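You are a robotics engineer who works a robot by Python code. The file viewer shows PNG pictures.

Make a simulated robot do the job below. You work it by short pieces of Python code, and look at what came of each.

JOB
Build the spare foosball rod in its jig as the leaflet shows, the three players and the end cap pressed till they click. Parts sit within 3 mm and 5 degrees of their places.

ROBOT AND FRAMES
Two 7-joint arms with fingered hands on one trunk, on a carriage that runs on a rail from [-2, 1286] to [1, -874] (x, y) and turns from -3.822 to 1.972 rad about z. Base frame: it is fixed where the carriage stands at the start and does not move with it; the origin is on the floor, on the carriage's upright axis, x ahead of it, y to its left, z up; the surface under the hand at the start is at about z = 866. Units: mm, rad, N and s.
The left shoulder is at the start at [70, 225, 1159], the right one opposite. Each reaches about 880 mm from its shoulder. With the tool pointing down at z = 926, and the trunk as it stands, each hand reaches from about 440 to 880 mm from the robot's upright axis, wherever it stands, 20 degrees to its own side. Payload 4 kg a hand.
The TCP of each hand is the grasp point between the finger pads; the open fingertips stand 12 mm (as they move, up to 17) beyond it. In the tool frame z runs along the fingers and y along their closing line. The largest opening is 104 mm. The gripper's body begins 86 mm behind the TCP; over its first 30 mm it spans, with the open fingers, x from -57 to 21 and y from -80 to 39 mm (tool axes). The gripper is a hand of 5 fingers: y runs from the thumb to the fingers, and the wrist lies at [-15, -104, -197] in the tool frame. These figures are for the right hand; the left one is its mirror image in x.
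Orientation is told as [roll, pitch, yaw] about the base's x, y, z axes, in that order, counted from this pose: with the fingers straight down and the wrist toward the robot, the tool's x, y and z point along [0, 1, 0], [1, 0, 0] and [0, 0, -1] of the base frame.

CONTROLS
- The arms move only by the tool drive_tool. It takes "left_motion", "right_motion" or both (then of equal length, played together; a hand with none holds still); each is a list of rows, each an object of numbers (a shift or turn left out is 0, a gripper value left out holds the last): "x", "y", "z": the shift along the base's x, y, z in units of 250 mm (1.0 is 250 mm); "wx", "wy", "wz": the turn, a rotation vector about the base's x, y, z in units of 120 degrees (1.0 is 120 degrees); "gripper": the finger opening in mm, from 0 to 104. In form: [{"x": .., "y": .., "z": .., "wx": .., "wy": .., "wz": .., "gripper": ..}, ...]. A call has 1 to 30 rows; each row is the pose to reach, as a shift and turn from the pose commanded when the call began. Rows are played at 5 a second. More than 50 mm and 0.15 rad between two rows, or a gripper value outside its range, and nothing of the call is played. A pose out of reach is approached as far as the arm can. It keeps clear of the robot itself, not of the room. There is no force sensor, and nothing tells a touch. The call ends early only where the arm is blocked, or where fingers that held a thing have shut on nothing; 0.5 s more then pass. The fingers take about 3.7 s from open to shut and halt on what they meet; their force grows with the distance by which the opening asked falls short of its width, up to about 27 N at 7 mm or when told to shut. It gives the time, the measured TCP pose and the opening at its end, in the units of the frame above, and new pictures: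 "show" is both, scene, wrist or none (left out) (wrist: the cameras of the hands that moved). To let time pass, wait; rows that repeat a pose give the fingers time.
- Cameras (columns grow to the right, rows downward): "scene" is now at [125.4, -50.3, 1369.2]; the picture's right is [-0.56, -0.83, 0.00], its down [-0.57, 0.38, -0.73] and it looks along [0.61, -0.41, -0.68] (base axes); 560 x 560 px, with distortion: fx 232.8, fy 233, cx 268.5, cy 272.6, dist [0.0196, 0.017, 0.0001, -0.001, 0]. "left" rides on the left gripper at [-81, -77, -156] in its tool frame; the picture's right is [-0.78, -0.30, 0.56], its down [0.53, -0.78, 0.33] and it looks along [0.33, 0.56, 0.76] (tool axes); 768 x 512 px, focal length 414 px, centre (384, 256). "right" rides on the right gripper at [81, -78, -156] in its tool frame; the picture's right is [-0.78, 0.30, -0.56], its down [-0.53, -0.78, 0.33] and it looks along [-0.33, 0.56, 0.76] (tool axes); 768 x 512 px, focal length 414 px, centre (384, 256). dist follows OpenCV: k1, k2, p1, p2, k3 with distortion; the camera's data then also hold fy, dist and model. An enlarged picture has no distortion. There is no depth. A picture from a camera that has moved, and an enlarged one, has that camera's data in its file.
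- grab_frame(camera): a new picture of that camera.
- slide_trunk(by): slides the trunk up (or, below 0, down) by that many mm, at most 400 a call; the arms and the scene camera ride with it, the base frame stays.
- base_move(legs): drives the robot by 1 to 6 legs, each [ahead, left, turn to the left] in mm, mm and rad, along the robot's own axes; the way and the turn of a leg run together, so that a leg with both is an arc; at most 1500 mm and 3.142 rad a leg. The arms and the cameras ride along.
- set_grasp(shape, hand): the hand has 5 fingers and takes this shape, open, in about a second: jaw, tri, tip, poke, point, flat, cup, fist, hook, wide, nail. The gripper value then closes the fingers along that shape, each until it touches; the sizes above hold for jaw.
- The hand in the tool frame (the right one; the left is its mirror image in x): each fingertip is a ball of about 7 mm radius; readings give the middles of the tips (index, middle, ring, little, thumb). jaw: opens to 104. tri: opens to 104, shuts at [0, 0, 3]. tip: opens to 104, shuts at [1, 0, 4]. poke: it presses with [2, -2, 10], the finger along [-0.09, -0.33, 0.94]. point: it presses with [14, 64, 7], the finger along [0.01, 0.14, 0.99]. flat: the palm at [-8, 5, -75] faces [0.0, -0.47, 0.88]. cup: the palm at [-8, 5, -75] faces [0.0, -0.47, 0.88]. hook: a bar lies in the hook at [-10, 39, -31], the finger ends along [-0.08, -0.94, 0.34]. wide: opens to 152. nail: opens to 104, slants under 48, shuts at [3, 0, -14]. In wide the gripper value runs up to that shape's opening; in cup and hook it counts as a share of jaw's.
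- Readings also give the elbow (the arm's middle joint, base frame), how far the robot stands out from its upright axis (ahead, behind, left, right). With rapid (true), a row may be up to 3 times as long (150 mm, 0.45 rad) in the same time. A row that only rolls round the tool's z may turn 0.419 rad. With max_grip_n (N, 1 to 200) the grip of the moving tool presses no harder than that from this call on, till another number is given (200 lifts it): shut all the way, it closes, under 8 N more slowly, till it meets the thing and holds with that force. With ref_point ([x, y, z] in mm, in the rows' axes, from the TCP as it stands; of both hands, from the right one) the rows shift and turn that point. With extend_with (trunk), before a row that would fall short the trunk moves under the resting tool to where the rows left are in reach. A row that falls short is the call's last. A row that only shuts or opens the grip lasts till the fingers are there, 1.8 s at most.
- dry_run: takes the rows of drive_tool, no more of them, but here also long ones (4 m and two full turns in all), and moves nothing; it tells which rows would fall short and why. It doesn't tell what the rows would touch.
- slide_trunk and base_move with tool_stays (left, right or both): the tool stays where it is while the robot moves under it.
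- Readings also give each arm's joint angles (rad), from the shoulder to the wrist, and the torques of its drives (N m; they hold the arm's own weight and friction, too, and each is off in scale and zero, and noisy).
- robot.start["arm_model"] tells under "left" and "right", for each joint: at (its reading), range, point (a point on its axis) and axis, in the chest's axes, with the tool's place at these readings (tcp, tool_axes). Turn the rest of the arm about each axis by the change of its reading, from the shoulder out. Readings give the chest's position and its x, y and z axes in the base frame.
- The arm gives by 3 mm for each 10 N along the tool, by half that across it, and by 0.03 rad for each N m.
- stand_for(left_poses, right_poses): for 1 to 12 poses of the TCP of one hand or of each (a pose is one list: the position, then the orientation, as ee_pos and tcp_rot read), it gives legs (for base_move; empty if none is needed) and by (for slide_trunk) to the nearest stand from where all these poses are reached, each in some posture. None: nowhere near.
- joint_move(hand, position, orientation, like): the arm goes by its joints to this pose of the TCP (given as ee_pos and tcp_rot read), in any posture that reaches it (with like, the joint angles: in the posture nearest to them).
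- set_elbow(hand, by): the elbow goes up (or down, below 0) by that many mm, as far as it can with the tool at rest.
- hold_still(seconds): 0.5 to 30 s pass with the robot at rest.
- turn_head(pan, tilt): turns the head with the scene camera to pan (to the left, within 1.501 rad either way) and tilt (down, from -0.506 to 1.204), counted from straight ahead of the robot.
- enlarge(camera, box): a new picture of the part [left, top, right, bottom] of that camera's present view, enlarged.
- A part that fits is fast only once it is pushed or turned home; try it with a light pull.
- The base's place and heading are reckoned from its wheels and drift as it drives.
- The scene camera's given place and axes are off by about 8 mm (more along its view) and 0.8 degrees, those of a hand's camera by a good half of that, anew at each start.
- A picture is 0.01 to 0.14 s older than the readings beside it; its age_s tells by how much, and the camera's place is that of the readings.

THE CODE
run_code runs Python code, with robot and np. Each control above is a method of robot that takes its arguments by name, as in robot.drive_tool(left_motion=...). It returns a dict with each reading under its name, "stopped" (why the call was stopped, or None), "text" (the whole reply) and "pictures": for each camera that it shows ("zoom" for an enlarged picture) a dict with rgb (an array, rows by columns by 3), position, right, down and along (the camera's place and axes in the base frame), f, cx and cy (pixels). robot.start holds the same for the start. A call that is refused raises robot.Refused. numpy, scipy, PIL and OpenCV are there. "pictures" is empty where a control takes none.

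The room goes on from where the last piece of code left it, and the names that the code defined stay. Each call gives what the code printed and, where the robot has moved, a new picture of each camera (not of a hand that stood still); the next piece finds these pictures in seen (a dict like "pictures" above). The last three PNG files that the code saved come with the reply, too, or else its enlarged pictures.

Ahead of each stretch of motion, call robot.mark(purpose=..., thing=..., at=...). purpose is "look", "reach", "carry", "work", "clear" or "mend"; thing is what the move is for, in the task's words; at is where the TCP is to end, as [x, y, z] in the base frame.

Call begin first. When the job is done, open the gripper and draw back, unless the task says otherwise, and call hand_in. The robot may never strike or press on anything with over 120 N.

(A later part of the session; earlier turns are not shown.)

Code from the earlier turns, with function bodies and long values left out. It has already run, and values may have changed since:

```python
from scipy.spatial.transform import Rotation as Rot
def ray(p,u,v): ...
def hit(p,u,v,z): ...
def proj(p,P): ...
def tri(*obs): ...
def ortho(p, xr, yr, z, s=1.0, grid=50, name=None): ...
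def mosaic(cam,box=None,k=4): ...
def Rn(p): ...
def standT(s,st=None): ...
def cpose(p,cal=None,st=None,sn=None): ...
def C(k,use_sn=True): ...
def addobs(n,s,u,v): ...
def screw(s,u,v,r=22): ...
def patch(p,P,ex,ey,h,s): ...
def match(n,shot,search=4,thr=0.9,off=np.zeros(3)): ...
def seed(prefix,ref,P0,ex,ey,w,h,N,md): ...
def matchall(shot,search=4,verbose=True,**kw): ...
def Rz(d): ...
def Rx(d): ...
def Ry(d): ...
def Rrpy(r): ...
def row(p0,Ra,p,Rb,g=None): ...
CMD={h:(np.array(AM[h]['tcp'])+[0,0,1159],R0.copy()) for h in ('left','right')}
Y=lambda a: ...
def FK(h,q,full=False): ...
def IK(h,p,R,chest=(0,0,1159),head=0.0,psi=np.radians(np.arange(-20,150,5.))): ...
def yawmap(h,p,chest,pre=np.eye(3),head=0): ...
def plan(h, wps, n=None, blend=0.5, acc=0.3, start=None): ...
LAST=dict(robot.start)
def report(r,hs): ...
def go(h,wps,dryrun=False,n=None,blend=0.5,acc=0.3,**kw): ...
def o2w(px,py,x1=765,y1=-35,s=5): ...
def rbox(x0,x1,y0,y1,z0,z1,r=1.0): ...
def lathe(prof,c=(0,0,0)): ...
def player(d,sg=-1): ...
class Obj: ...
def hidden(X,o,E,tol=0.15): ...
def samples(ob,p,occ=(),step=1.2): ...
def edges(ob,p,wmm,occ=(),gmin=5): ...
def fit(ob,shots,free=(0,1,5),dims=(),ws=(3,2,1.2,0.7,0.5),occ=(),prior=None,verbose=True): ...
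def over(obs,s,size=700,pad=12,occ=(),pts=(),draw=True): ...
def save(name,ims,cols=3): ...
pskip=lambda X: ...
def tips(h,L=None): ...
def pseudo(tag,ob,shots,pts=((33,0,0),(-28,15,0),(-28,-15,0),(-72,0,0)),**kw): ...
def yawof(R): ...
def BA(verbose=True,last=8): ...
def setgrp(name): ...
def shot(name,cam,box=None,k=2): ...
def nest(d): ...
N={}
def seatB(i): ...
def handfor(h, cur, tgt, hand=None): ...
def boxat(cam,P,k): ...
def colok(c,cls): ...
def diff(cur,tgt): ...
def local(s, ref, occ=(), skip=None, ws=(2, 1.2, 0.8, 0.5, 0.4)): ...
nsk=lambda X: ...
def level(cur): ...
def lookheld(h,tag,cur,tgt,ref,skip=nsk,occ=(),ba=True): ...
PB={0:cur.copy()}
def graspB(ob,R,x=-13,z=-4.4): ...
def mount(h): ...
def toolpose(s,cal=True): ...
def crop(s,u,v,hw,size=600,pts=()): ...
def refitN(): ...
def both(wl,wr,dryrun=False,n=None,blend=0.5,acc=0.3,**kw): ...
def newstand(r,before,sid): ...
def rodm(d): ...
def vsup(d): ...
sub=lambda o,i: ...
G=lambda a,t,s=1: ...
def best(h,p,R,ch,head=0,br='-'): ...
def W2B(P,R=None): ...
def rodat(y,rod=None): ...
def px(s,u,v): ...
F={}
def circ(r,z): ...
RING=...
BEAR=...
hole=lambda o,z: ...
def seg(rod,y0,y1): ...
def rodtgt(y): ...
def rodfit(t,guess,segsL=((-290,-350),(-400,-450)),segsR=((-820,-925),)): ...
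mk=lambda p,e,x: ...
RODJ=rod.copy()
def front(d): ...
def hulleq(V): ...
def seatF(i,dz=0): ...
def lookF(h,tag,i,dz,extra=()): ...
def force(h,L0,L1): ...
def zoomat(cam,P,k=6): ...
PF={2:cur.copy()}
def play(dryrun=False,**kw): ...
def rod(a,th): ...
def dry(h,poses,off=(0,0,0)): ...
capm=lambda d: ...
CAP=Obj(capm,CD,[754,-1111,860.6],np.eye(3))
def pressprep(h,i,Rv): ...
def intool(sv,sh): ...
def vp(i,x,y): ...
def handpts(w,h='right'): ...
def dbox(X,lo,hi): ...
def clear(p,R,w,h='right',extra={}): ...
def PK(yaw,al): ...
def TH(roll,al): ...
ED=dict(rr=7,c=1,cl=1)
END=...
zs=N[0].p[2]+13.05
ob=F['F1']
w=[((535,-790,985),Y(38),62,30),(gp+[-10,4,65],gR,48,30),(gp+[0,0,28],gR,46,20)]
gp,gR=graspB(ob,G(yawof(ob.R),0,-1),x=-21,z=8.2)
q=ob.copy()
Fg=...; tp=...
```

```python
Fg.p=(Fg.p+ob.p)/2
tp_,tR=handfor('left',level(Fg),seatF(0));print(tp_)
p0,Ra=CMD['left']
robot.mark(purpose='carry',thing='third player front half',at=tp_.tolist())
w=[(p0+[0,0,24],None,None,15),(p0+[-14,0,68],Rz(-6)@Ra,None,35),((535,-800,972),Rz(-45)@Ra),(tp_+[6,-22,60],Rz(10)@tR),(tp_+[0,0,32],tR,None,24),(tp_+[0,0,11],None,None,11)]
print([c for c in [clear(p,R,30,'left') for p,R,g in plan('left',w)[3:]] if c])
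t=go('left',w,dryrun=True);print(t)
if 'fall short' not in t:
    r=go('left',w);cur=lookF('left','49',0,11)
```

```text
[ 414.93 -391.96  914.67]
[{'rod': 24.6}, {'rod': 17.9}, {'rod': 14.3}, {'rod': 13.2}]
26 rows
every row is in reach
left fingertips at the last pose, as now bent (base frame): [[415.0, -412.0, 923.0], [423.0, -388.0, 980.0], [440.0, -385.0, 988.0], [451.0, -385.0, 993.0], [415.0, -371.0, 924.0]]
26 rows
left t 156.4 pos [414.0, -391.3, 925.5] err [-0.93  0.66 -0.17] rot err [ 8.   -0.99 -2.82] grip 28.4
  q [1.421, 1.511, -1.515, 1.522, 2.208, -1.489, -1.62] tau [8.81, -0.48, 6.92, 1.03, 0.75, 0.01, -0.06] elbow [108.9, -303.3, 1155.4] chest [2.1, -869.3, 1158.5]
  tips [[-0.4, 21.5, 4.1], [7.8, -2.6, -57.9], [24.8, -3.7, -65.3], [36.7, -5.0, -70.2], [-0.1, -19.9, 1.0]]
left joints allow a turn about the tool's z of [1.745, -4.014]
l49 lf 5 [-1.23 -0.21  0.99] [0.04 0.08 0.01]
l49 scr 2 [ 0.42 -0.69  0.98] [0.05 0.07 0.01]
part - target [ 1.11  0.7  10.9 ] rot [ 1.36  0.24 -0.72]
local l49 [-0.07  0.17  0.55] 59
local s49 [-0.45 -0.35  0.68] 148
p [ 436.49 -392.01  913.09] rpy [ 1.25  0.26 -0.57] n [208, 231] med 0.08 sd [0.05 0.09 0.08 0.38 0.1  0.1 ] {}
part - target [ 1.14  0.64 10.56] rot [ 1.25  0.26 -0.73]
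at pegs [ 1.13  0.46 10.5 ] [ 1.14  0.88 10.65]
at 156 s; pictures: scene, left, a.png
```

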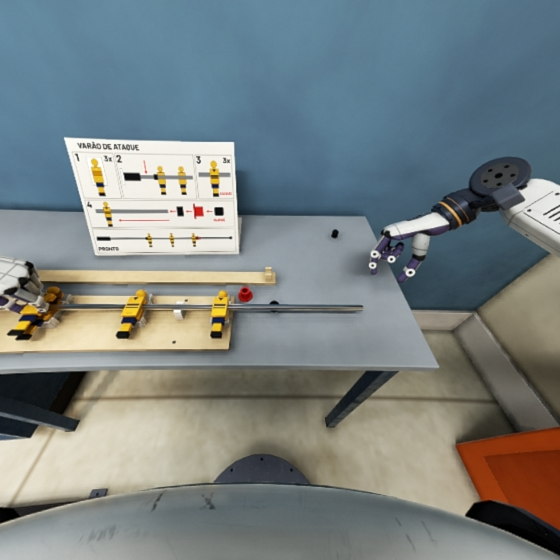

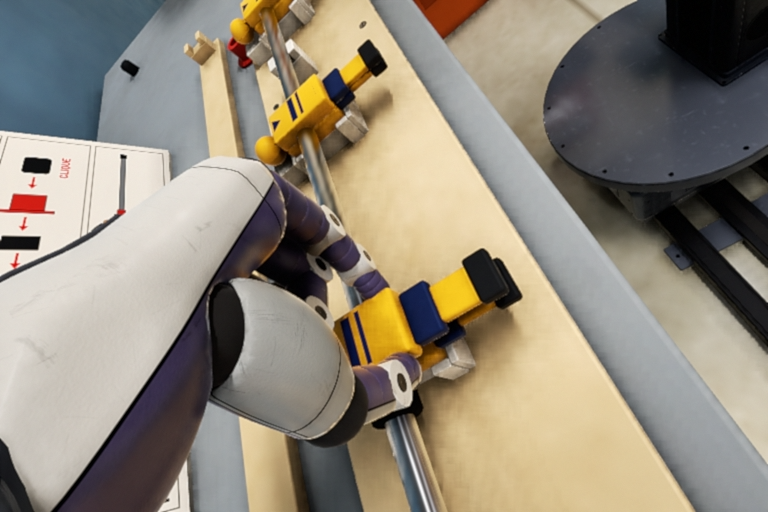

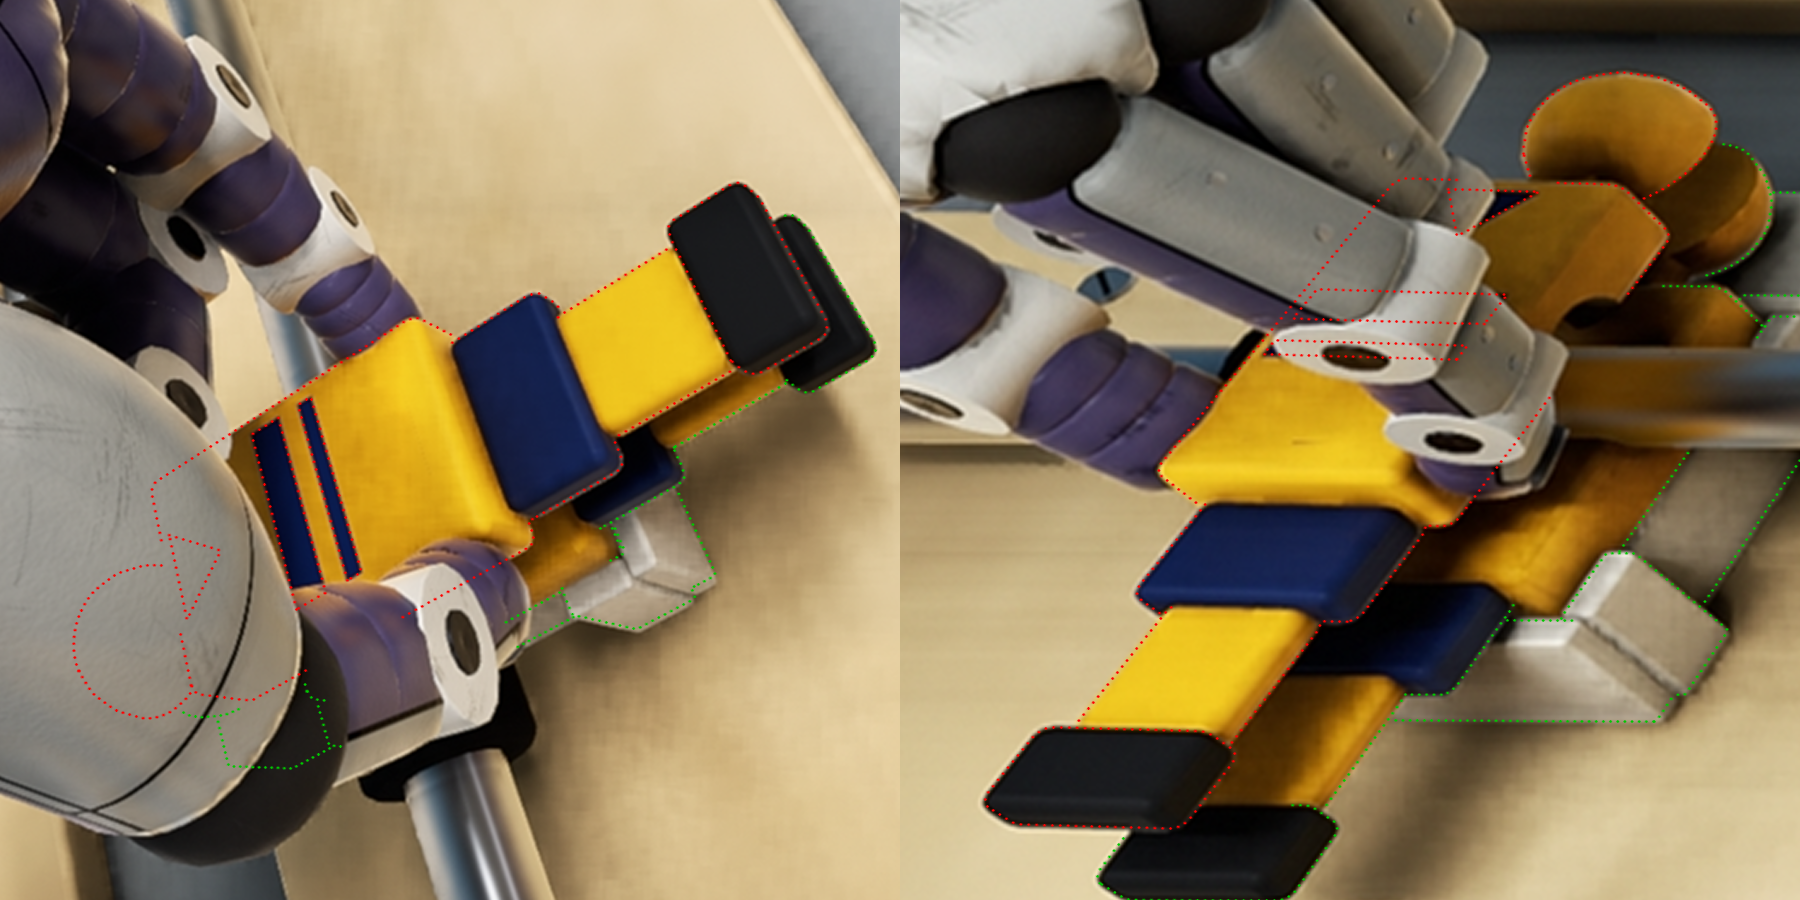

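```python
import inspect
tp_,tR=handfor('left',level(cur),seatF(0))
print(tp_, CMD['left'][0])
robot.mark(purpose='carry',thing='front half of player 1',at=[float(v) for v in tp_])
go('left',[(tp_+[0,0,7.5],tR,None,3),(tp_+[0,0,1.3],tR,None,2.5)],blend=0.2,acc=0.6)
cur=lookF('left','50',0,1.6)
```

```text
[ 413.81 -392.89  915.11] [ 414.93 -391.96  925.67]
6 rows
left t 157.6 pos [414.0, -391.9, 915.8] err [ 0.19  0.99 -0.61] rot err [ 1.01 -0.99 -4.56] grip 28.4
  q [1.4, 1.515, -1.524, 1.527, 2.215, -1.457, -1.627] tau [8.84, -0.2, 7.11, 1.05, 0.84, 0.01, -0.09] elbow [110.0, -306.2, 1151.8] chest [1.9, -869.3, 1158.5]
  tips [[-0.4, 21.5, 4.1], [7.8, -2.6, -57.9], [24.8, -3.7, -65.3], [36.7, -5.0, -70.2], [-0.1, -19.9, 1.0]]
left joints allow a turn about the tool's z of [1.745, -4.014]
l50 lf 5 [-0.7   0.19  0.99] [0.07 0.08 0.01]
l50 scr 1 [-0.88  0.39  0.99] [0. 0. 0.]
part - target [-0.57 -0.57  1.67] rot [ 1.03 -0.39  0.08]
local l50 [-0.68  0.17  0.39] 57
local s50 [-0.42 -0.51  0.61] 133
p [ 435.27 -393.23  904.06] rpy [ 1.01 -0.38  0.25] n [192, 215] med 0.09 sd [0.06 0.09 0.09 0.38 0.11 0.11] {}
part - target [-0.08 -0.57  1.54] rot [ 1.01 -0.37  0.09]
at pegs [-0.08 -0.55  1.63] [-0.08 -0.6   1.41]
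at 158 s; pictures: scene, left, a.png
```

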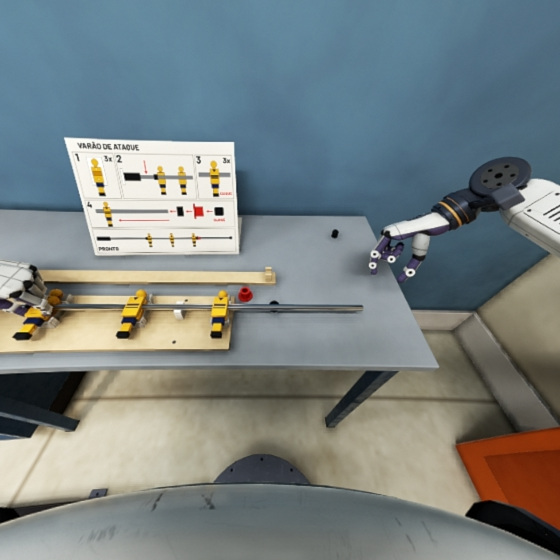

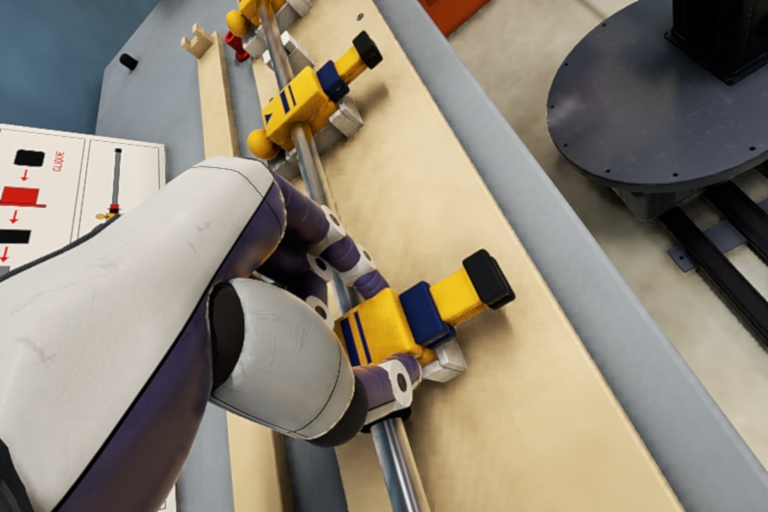

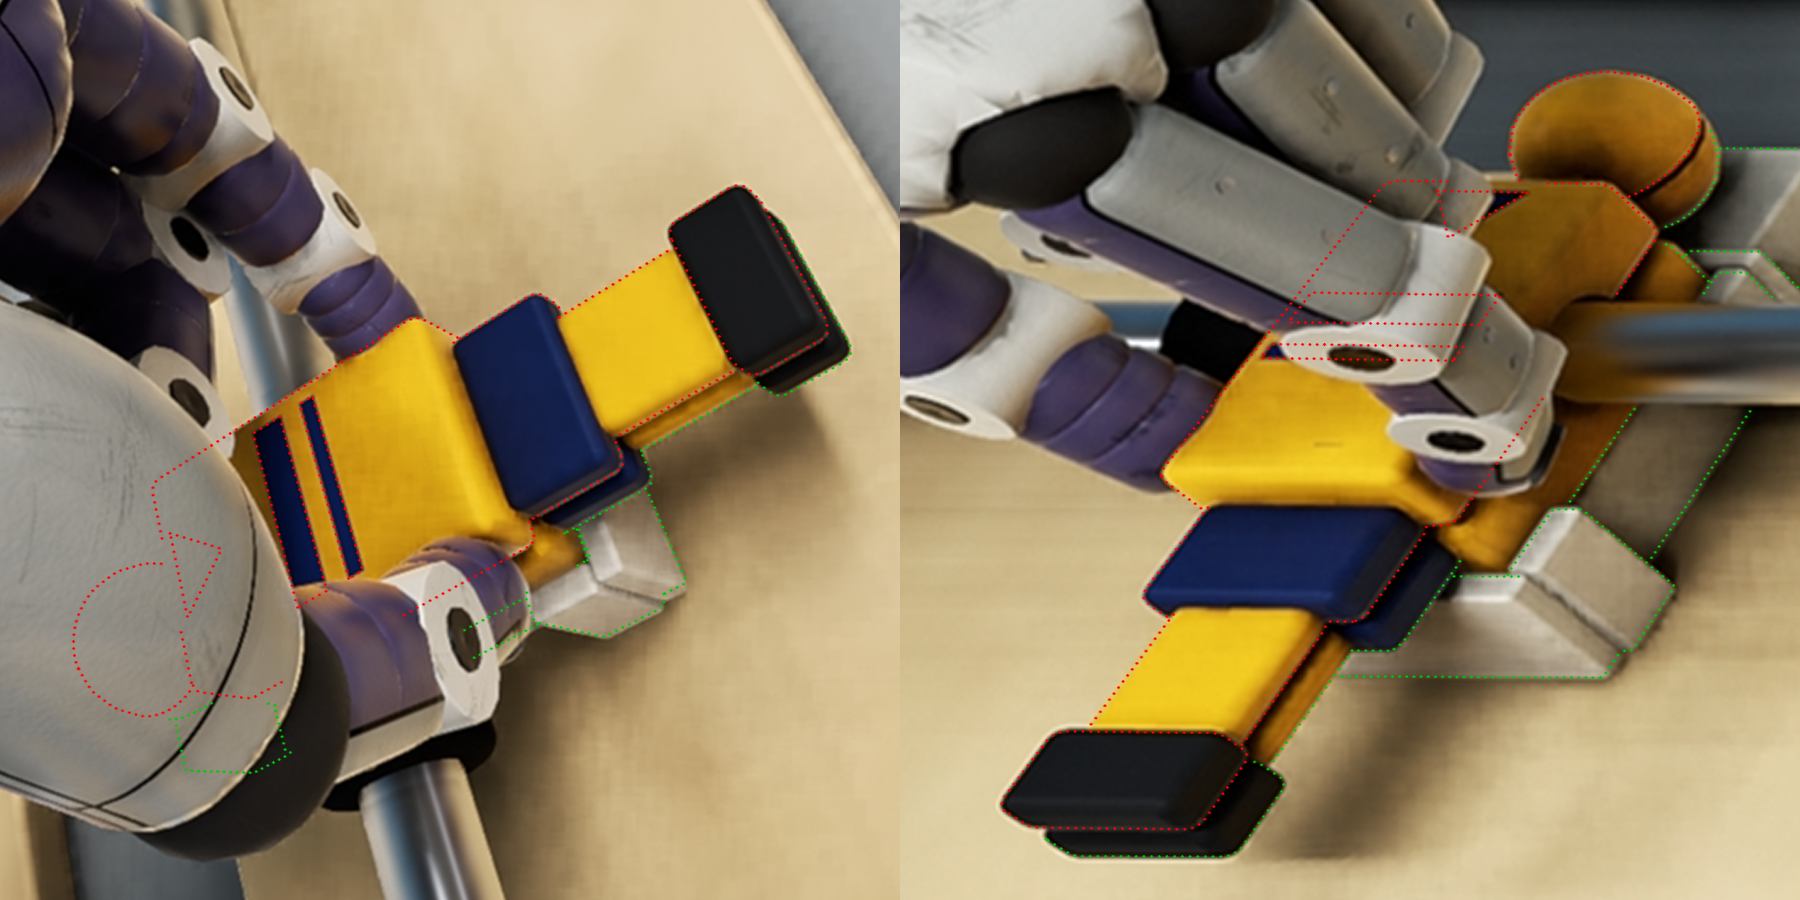

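```python
PP,PR=pressprep('left',0,Y(-90))
cur=lookF('left','51',0,1.6)
```

```text
left t 159.0 pos [414.2, -392.0, 916.1] err [ 0.39  0.89 -0.31] rot err [ 1.01 -0.99 -4.56] grip 38.6
  q [1.401, 1.515, -1.524, 1.527, 2.215, -1.457, -1.627] tau [9.12, 0.18, 6.94, 1.0, 0.73, -0.07, -0.04] elbow [110.0, -306.2, 1151.8] chest [2.0, -869.3, 1158.5]
  tips [[-0.3, 24.8, 4.3], [9.5, -4.1, -49.3], [24.8, -7.0, -57.5], [36.7, -7.5, -64.6], [-0.4, -27.1, 3.1]]
left joints allow a turn about the tool's z of [1.745, -4.014]
11 rows
left t 162.3 pos [433.0, -393.2, 935.0] err [-0.82  1.29  0.47] rot err [ 2.  -1.  -2.2] grip 0.0
  q [1.45, 1.459, -1.524, 1.468, 2.21, -1.504, -1.606] tau [10.15, -0.22, 7.0, 1.16, 0.76, -0.04, -0.02] elbow [127.0, -307.1, 1156.9] chest [0.7, -867.3, 1161.2]
  tips [[-2.0, 5.2, 4.7], [9.0, -4.2, -53.8], [25.1, -5.9, -61.2], [36.1, -6.9, -66.7], [0.3, -6.0, 2.5]]
left joints allow a turn about the tool's z of [1.745, -4.014]
l51 lf 8 [ 1.07 -0.2   1.  ] [0.21 0.08 0.01]
l51 scr 2 [1.8  0.33 0.99] [0.04 0.15 0.  ]
part - target [ 0.3  -0.75  1.33] rot [ 0.17 -0.26  0.58]
local l51 [-0.3  -0.18  0.17] 42
local s51 [-0.11 -0.88  0.36] 143
p [ 435.68 -393.    903.9 ] rpy [ 0.17 -0.17  0.81] n [198, 321] med 0.09 sd [0.05 0.07 0.07 0.29 0.09 0.09] {}
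part - target [ 0.32 -0.34  1.37] rot [ 0.17 -0.16  0.65]
at pegs [ 0.32 -0.18  1.41] [ 0.33 -0.55  1.31]
at 162 s; pictures: scene, left, a.png
```

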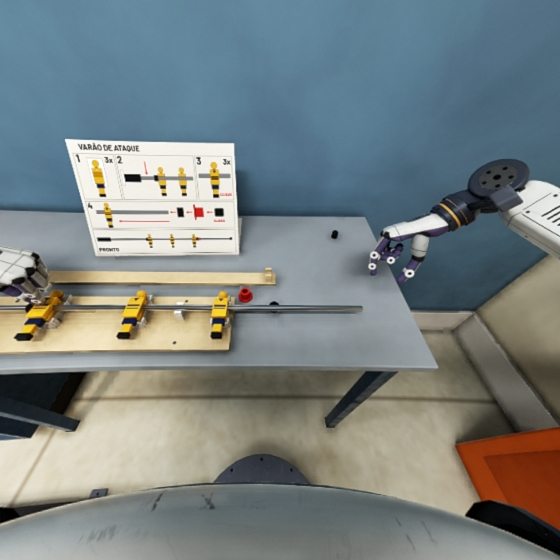

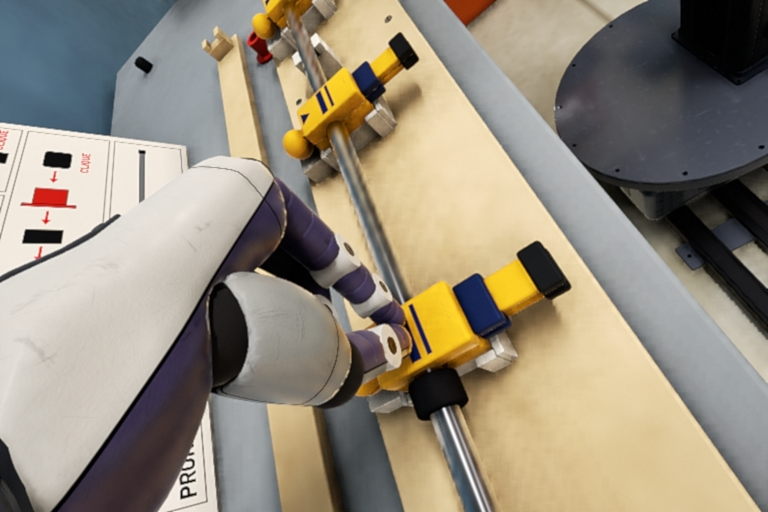

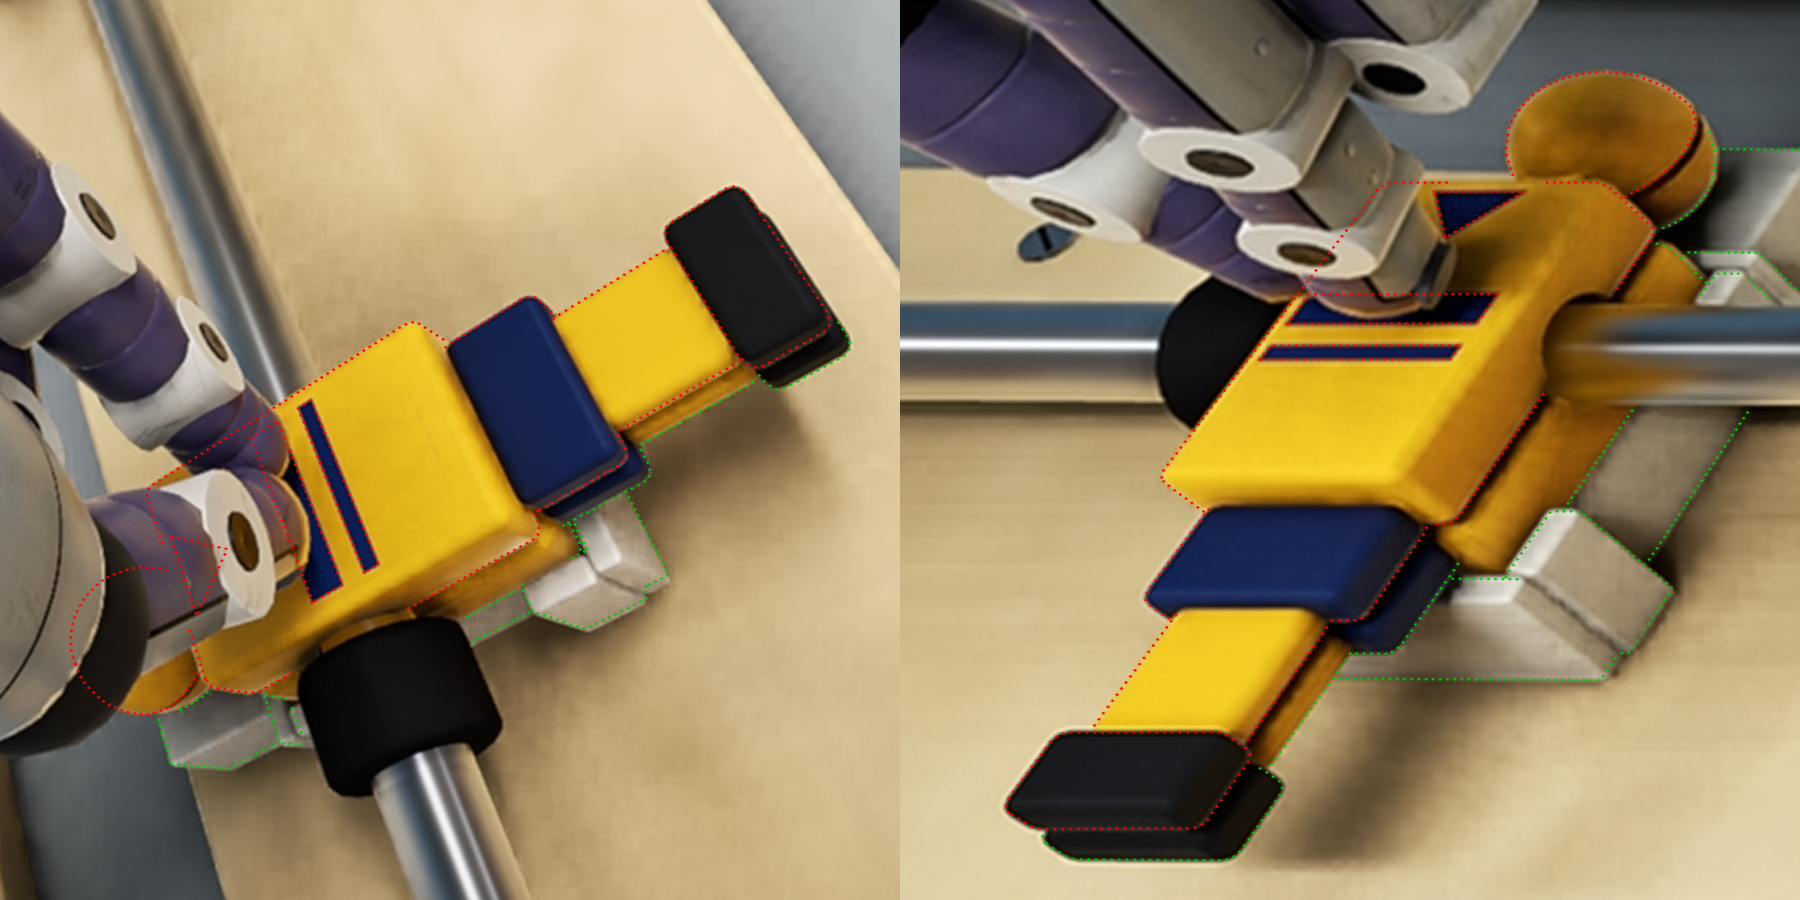

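```python
L0=dict(LAST)
robot.mark(purpose='work',thing='player front half',at=(PP+[0,0,-13]).tolist())
go('left',[(PP+[0,0,1.5],PR,None,4),(PP+[0,0,-13],PR,None,3)],blend=0.2,acc=0.6)
print(force('left',L0,LAST))
cur=lookF('left','52',0,0.3)
```

```text
9 rows
left t 164.6 pos [434.4, -393.5, 921.2] err [0.58 0.99 7.67] rot err [-1.96 -9.01  1.81] grip 0.0
  q [1.417, 1.456, -1.532, 1.457, 2.218, -1.468, -1.637] tau [4.27, -2.24, 2.24, 2.15, 0.16, 0.31, -0.14] elbow [129.9, -306.9, 1152.6] chest [-0.9, -866.1, 1162.6]
  tips [[-4.8, -13.6, -3.8], [9.0, -0.2, -57.9], [25.1, -4.3, -66.1], [36.9, -4.8, -70.7], [6.0, 11.1, -5.0]]
left joints allow a turn about the tool's z of [1.745, -4.014]
[-0.5   4.45 14.83]
l52 lf 6 [ 1.72 -0.1   1.  ] [0.24 0.12 0.01]
part - target [ 0.47 -1.5   0.12] rot [ 0.87  0.02 -0.05]
local l52 [ 0.31 -0.78  0.49] 48
local s52 [ 0.07 -1.45  0.15] 134
p [ 435.41 -392.97  902.79] rpy [0.87 0.05 0.2 ] n [155, 264] med 0.11 sd [0.06 0.09 0.1  0.38 0.13 0.1 ] {}
part - target [ 0.06 -0.31  0.26] rot [0.87 0.05 0.04]
at pegs [ 0.05 -0.3   0.24] [ 0.06 -0.32  0.27]
at 165 s; pictures: scene, left, a.png
```

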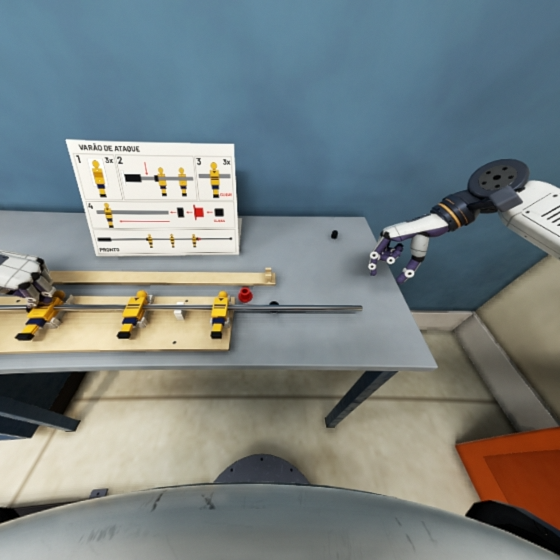

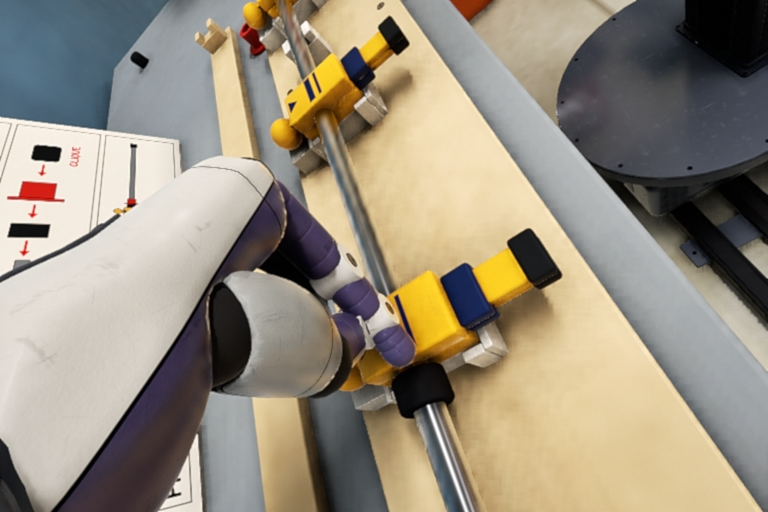

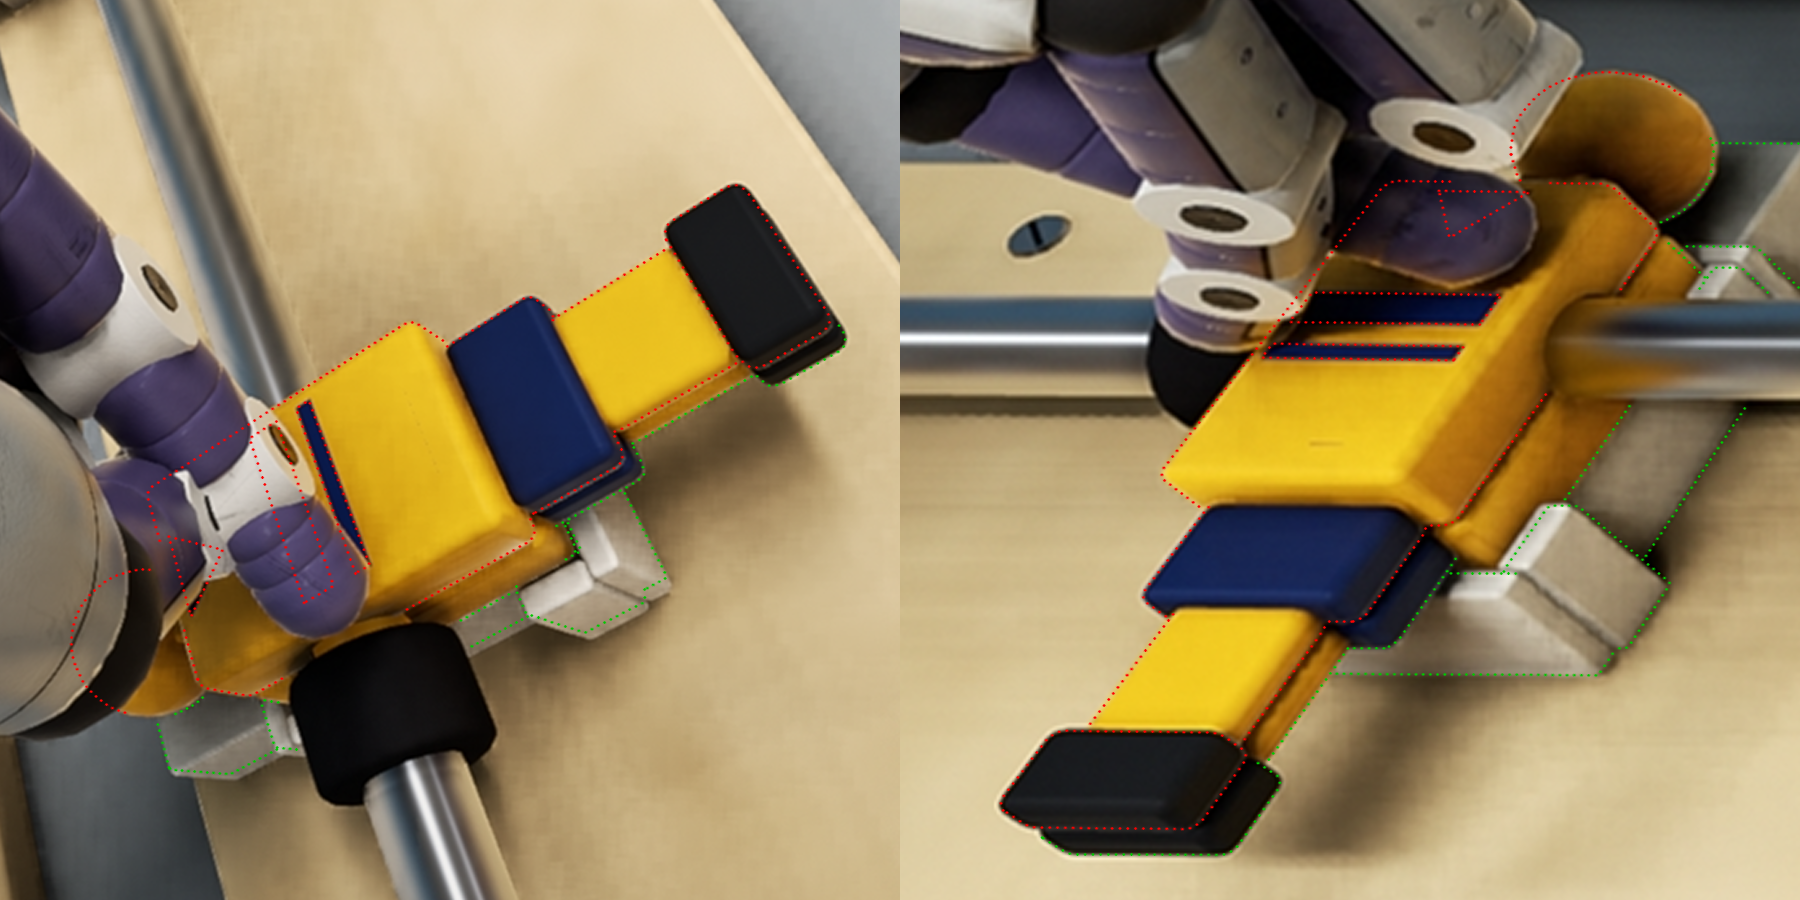

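```python
gp,gR=graspB(seatF(0),PB[0].R@Y(-90),x=-21,z=8.0)
print(gp, yawof(seatF(0)))
robot.mark(purpose='work',thing='player front half',at=gp.tolist())
go('left',[(PP+[0,0,4],PR,8,6),(PP+[-6,0,8],PR,30,4),(gp+[0,0,17],gR,42,5)],blend=0.3,acc=0.6)
cur=lookF('left','53',0,0.3)
```

```text
Traceback (most recent call last):
  File "code86", line 2, in <module>
    print(gp, yawof(seatF(0)))
              ~~~~~^^^^^^^^^^
  File "code18", line 2, in yawof
    def yawof(R): return np.degrees(np.arctan2(R[1,0],R[0,0]))
                                               ~^^^^^
TypeError: 'Obj' object is not subscriptable
at 165 s; pictures: none, as the robot has not moved
```

```python
print(gp)
robot.mark(purpose='work',thing='player front half',at=gp.tolist())
go('left',[(PP+[0,0,4],PR,8,6),(PP+[-6,0,8],PR,30,4),(gp+[0,0,17],gR,42,5)],blend=0.3,acc=0.6)
cur=lookF('left','53',0,0.3)
```

```text
[ 414.34 -392.13  913.93]
10 rows
left t 166.8 pos [415.5, -391.8, 931.7] err [1.16 0.33 0.77] rot err [ 1.  -1.   1.8] grip 40.4
  q [1.421, 1.515, -1.51, 1.525, 2.213, -1.491, -1.613] tau [8.9, -0.23, 6.89, 0.98, 0.83, -0.08, -0.07] elbow [109.1, -306.7, 1159.0] chest [1.8, -868.0, 1162.4]
  tips [[0.1, 27.7, 4.4], [8.6, -3.0, -46.8], [24.7, -7.2, -54.5], [37.2, -7.7, -62.0], [-0.5, -27.5, 3.7]]
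left joints allow a turn about the tool's z of [1.745, -4.014]
l53 lf 6 [-0.25  0.5   0.99] [0.09 0.12 0.01]
l53 scr 2 [-0.48  1.11  0.99] [0.13 0.05 0.  ]
part - target [ 0.41  0.06 -0.07] rot [ 0.35 -0.12  0.  ]
local l53 [-0.11  0.57 -0.18] 58
local s53 [ 0.19 -0.47  0.31] 131
p [ 435.64 -392.97  902.84] rpy [0.12 0.04 0.2 ] n [217, 238] med 0.07 sd [0.05 0.08 0.07 0.39 0.09 0.09] {}
part - target [ 0.29 -0.31  0.31] rot [0.12 0.04 0.04]
at pegs [ 0.29 -0.3   0.3 ] [ 0.29 -0.33  0.32]
at 167 s; pictures: scene, left, a.png
```

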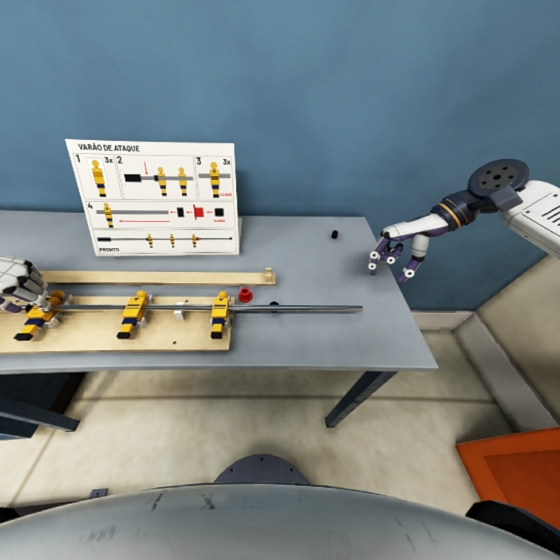

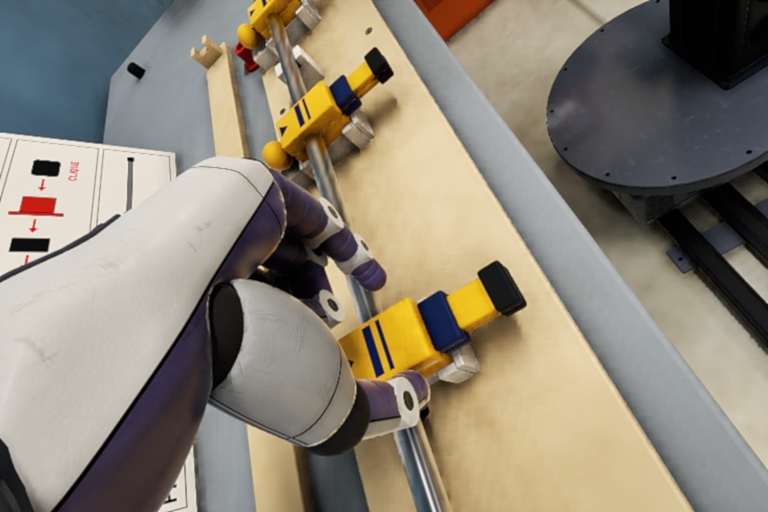

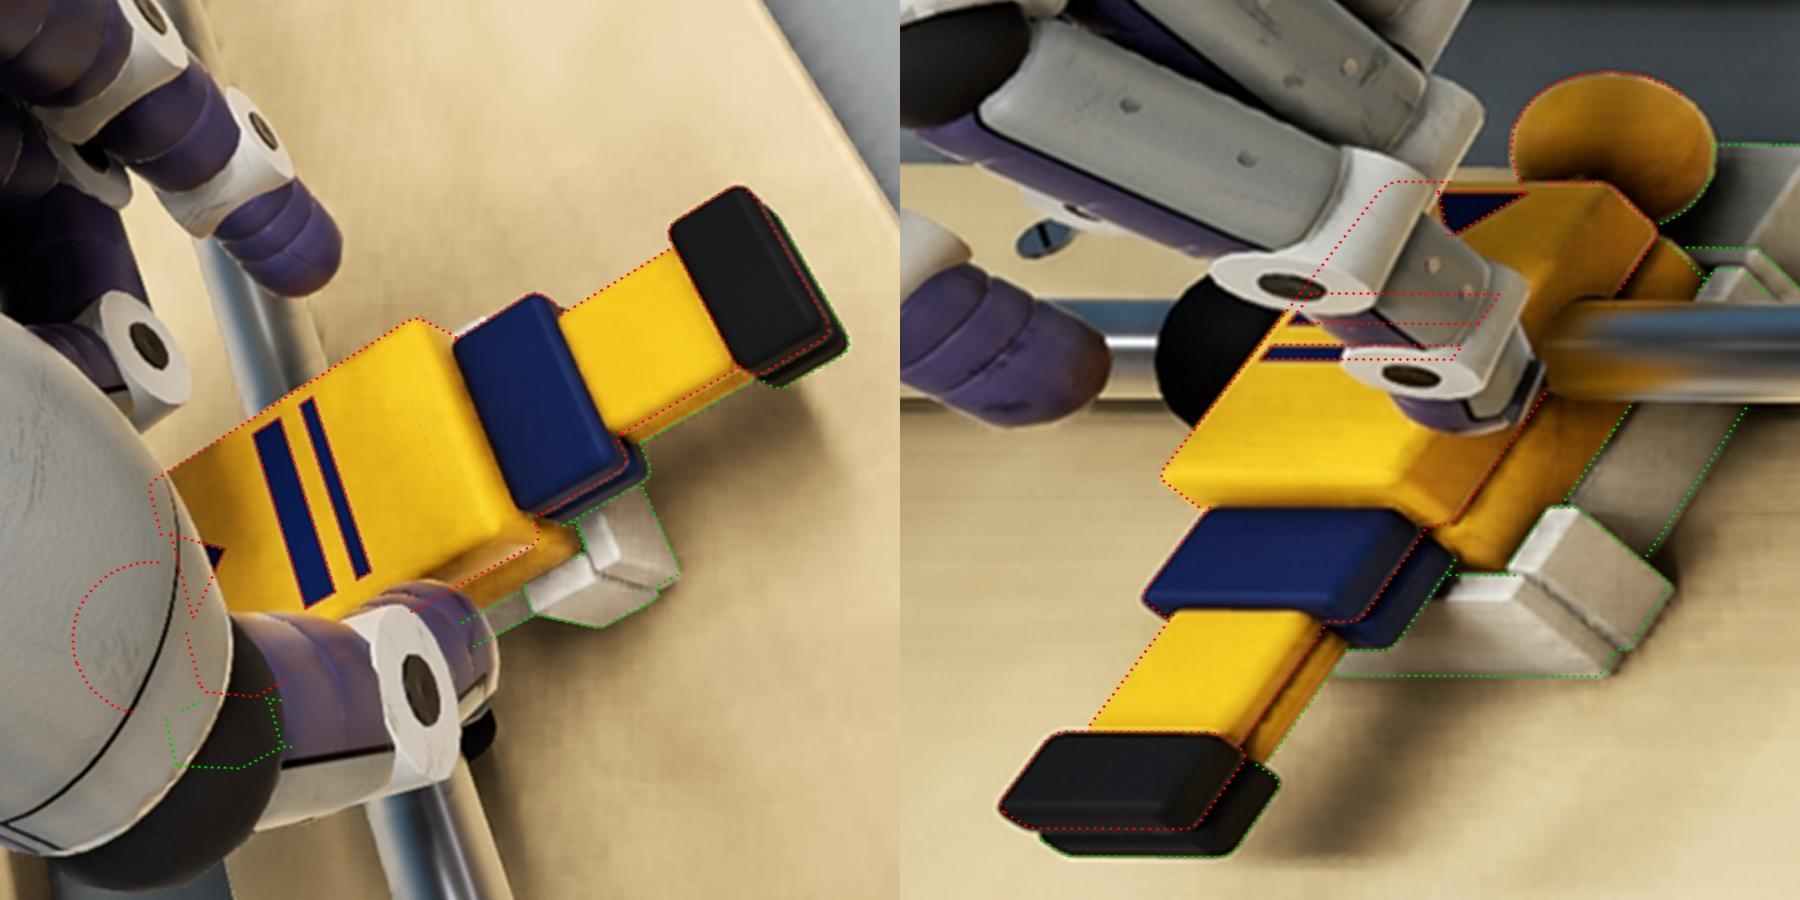

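```python
gp2=gp+[-0.6,-0.6,-0.3]
robot.mark(purpose='work',thing='player front half',at=gp2.tolist())
go('left',[(gp2,gR,40,6)],acc=0.6)
play(left=[(gp2,gR,24)],max_grip_n=12)
L0=dict(LAST)
play(left=[(gp2+[0,0,d],gR,24) for d in (0.7,1.6,2.4,3.0)])
print(force('left',L0,LAST))
cur=lookF('left','54',0,1.5)
```

```text
5 rows
left t 168.2 pos [413.5, -392.3, 914.2] err [-0.24  0.43  0.57] rot err [ 3.   -0.99 -1.2 ] grip 40.6
  q [1.388, 1.511, -1.525, 1.525, 2.215, -1.452, -1.641] tau [8.81, 0.63, 6.89, 1.3, 0.7, -0.02, -0.05] elbow [109.7, -304.3, 1154.8] chest [1.9, -868.1, 1162.4]
  tips [[0.6, 26.4, 3.9], [8.6, -3.0, -46.8], [24.7, -7.2, -54.5], [37.2, -7.7, -62.0], [-0.8, -29.5, 3.0]]
left joints allow a turn about the tool's z of [1.745, -4.014]
left t 169.6 pos [413.4, -392.3, 913.8] err [-0.34  0.43  0.17] rot err [ 3.   -0.99 -1.2 ] grip 30.3
  q [1.388, 1.511, -1.525, 1.525, 2.215, -1.45, -1.641] tau [9.41, 0.26, 7.33, 1.06, 0.78, -0.08, -0.03] elbow [109.7, -304.3, 1154.8] chest [1.9, -868.0, 1162.4]
  tips [[0.3, 19.8, 3.3], [8.1, -2.9, -51.9], [25.1, -6.9, -60.3], [35.3, -7.6, -65.5], [-0.2, -22.0, 2.2]]
left joints allow a turn about the tool's z of [1.745, -4.014]
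left t 170.6 pos [413.8, -393.6, 915.1] err [ 0.06 -0.87 -1.53] rot err [ 3.   -0.99 -1.2 ] grip 29.8
  q [1.389, 1.513, -1.522, 1.527, 2.215, -1.454, -1.637] tau [10.7, 0.35, 8.04, 0.56, 0.95, -0.24, 0.02] elbow [109.7, -304.3, 1154.8] chest [2.2, -867.8, 1162.4]
  tips [[0.3, 19.8, 3.3], [7.4, -1.5, -57.9], [25.7, -6.1, -65.3], [36.9, -4.4, -70.2], [-0.3, -21.4, 3.0]]
left joints allow a turn about the tool's z of [1.745, -4.014]
[ 0.44 -0.83 -3.04]
l54 lf 5 [ 1.92 -0.14  0.99] [0.19 0.03 0.01]
l54 scr 1 [1.32 0.58 0.99] [0. 0. 0.]
part - target [ 0.32 -0.02  0.53] rot [ 0.39  2.01 -0.01]
local l54 [ 0.25 -0.79  0.27] 50
local s54 [ 0.41 -0.18 -0.04] 84
p [ 435.48 -391.98  902.63] rpy [0.45 2.01 0.16] n [186, 178] med 0.12 sd [0.07 0.1  0.1  0.45 0.13 0.11] {}
part - target [0.13 0.68 0.1 ] rot [ 0.45  2.01 -0.01]
at pegs [ 0.12  0.68 -0.39] [0.14 0.68 0.75]
at 171 s; pictures: scene, left, a.png
```

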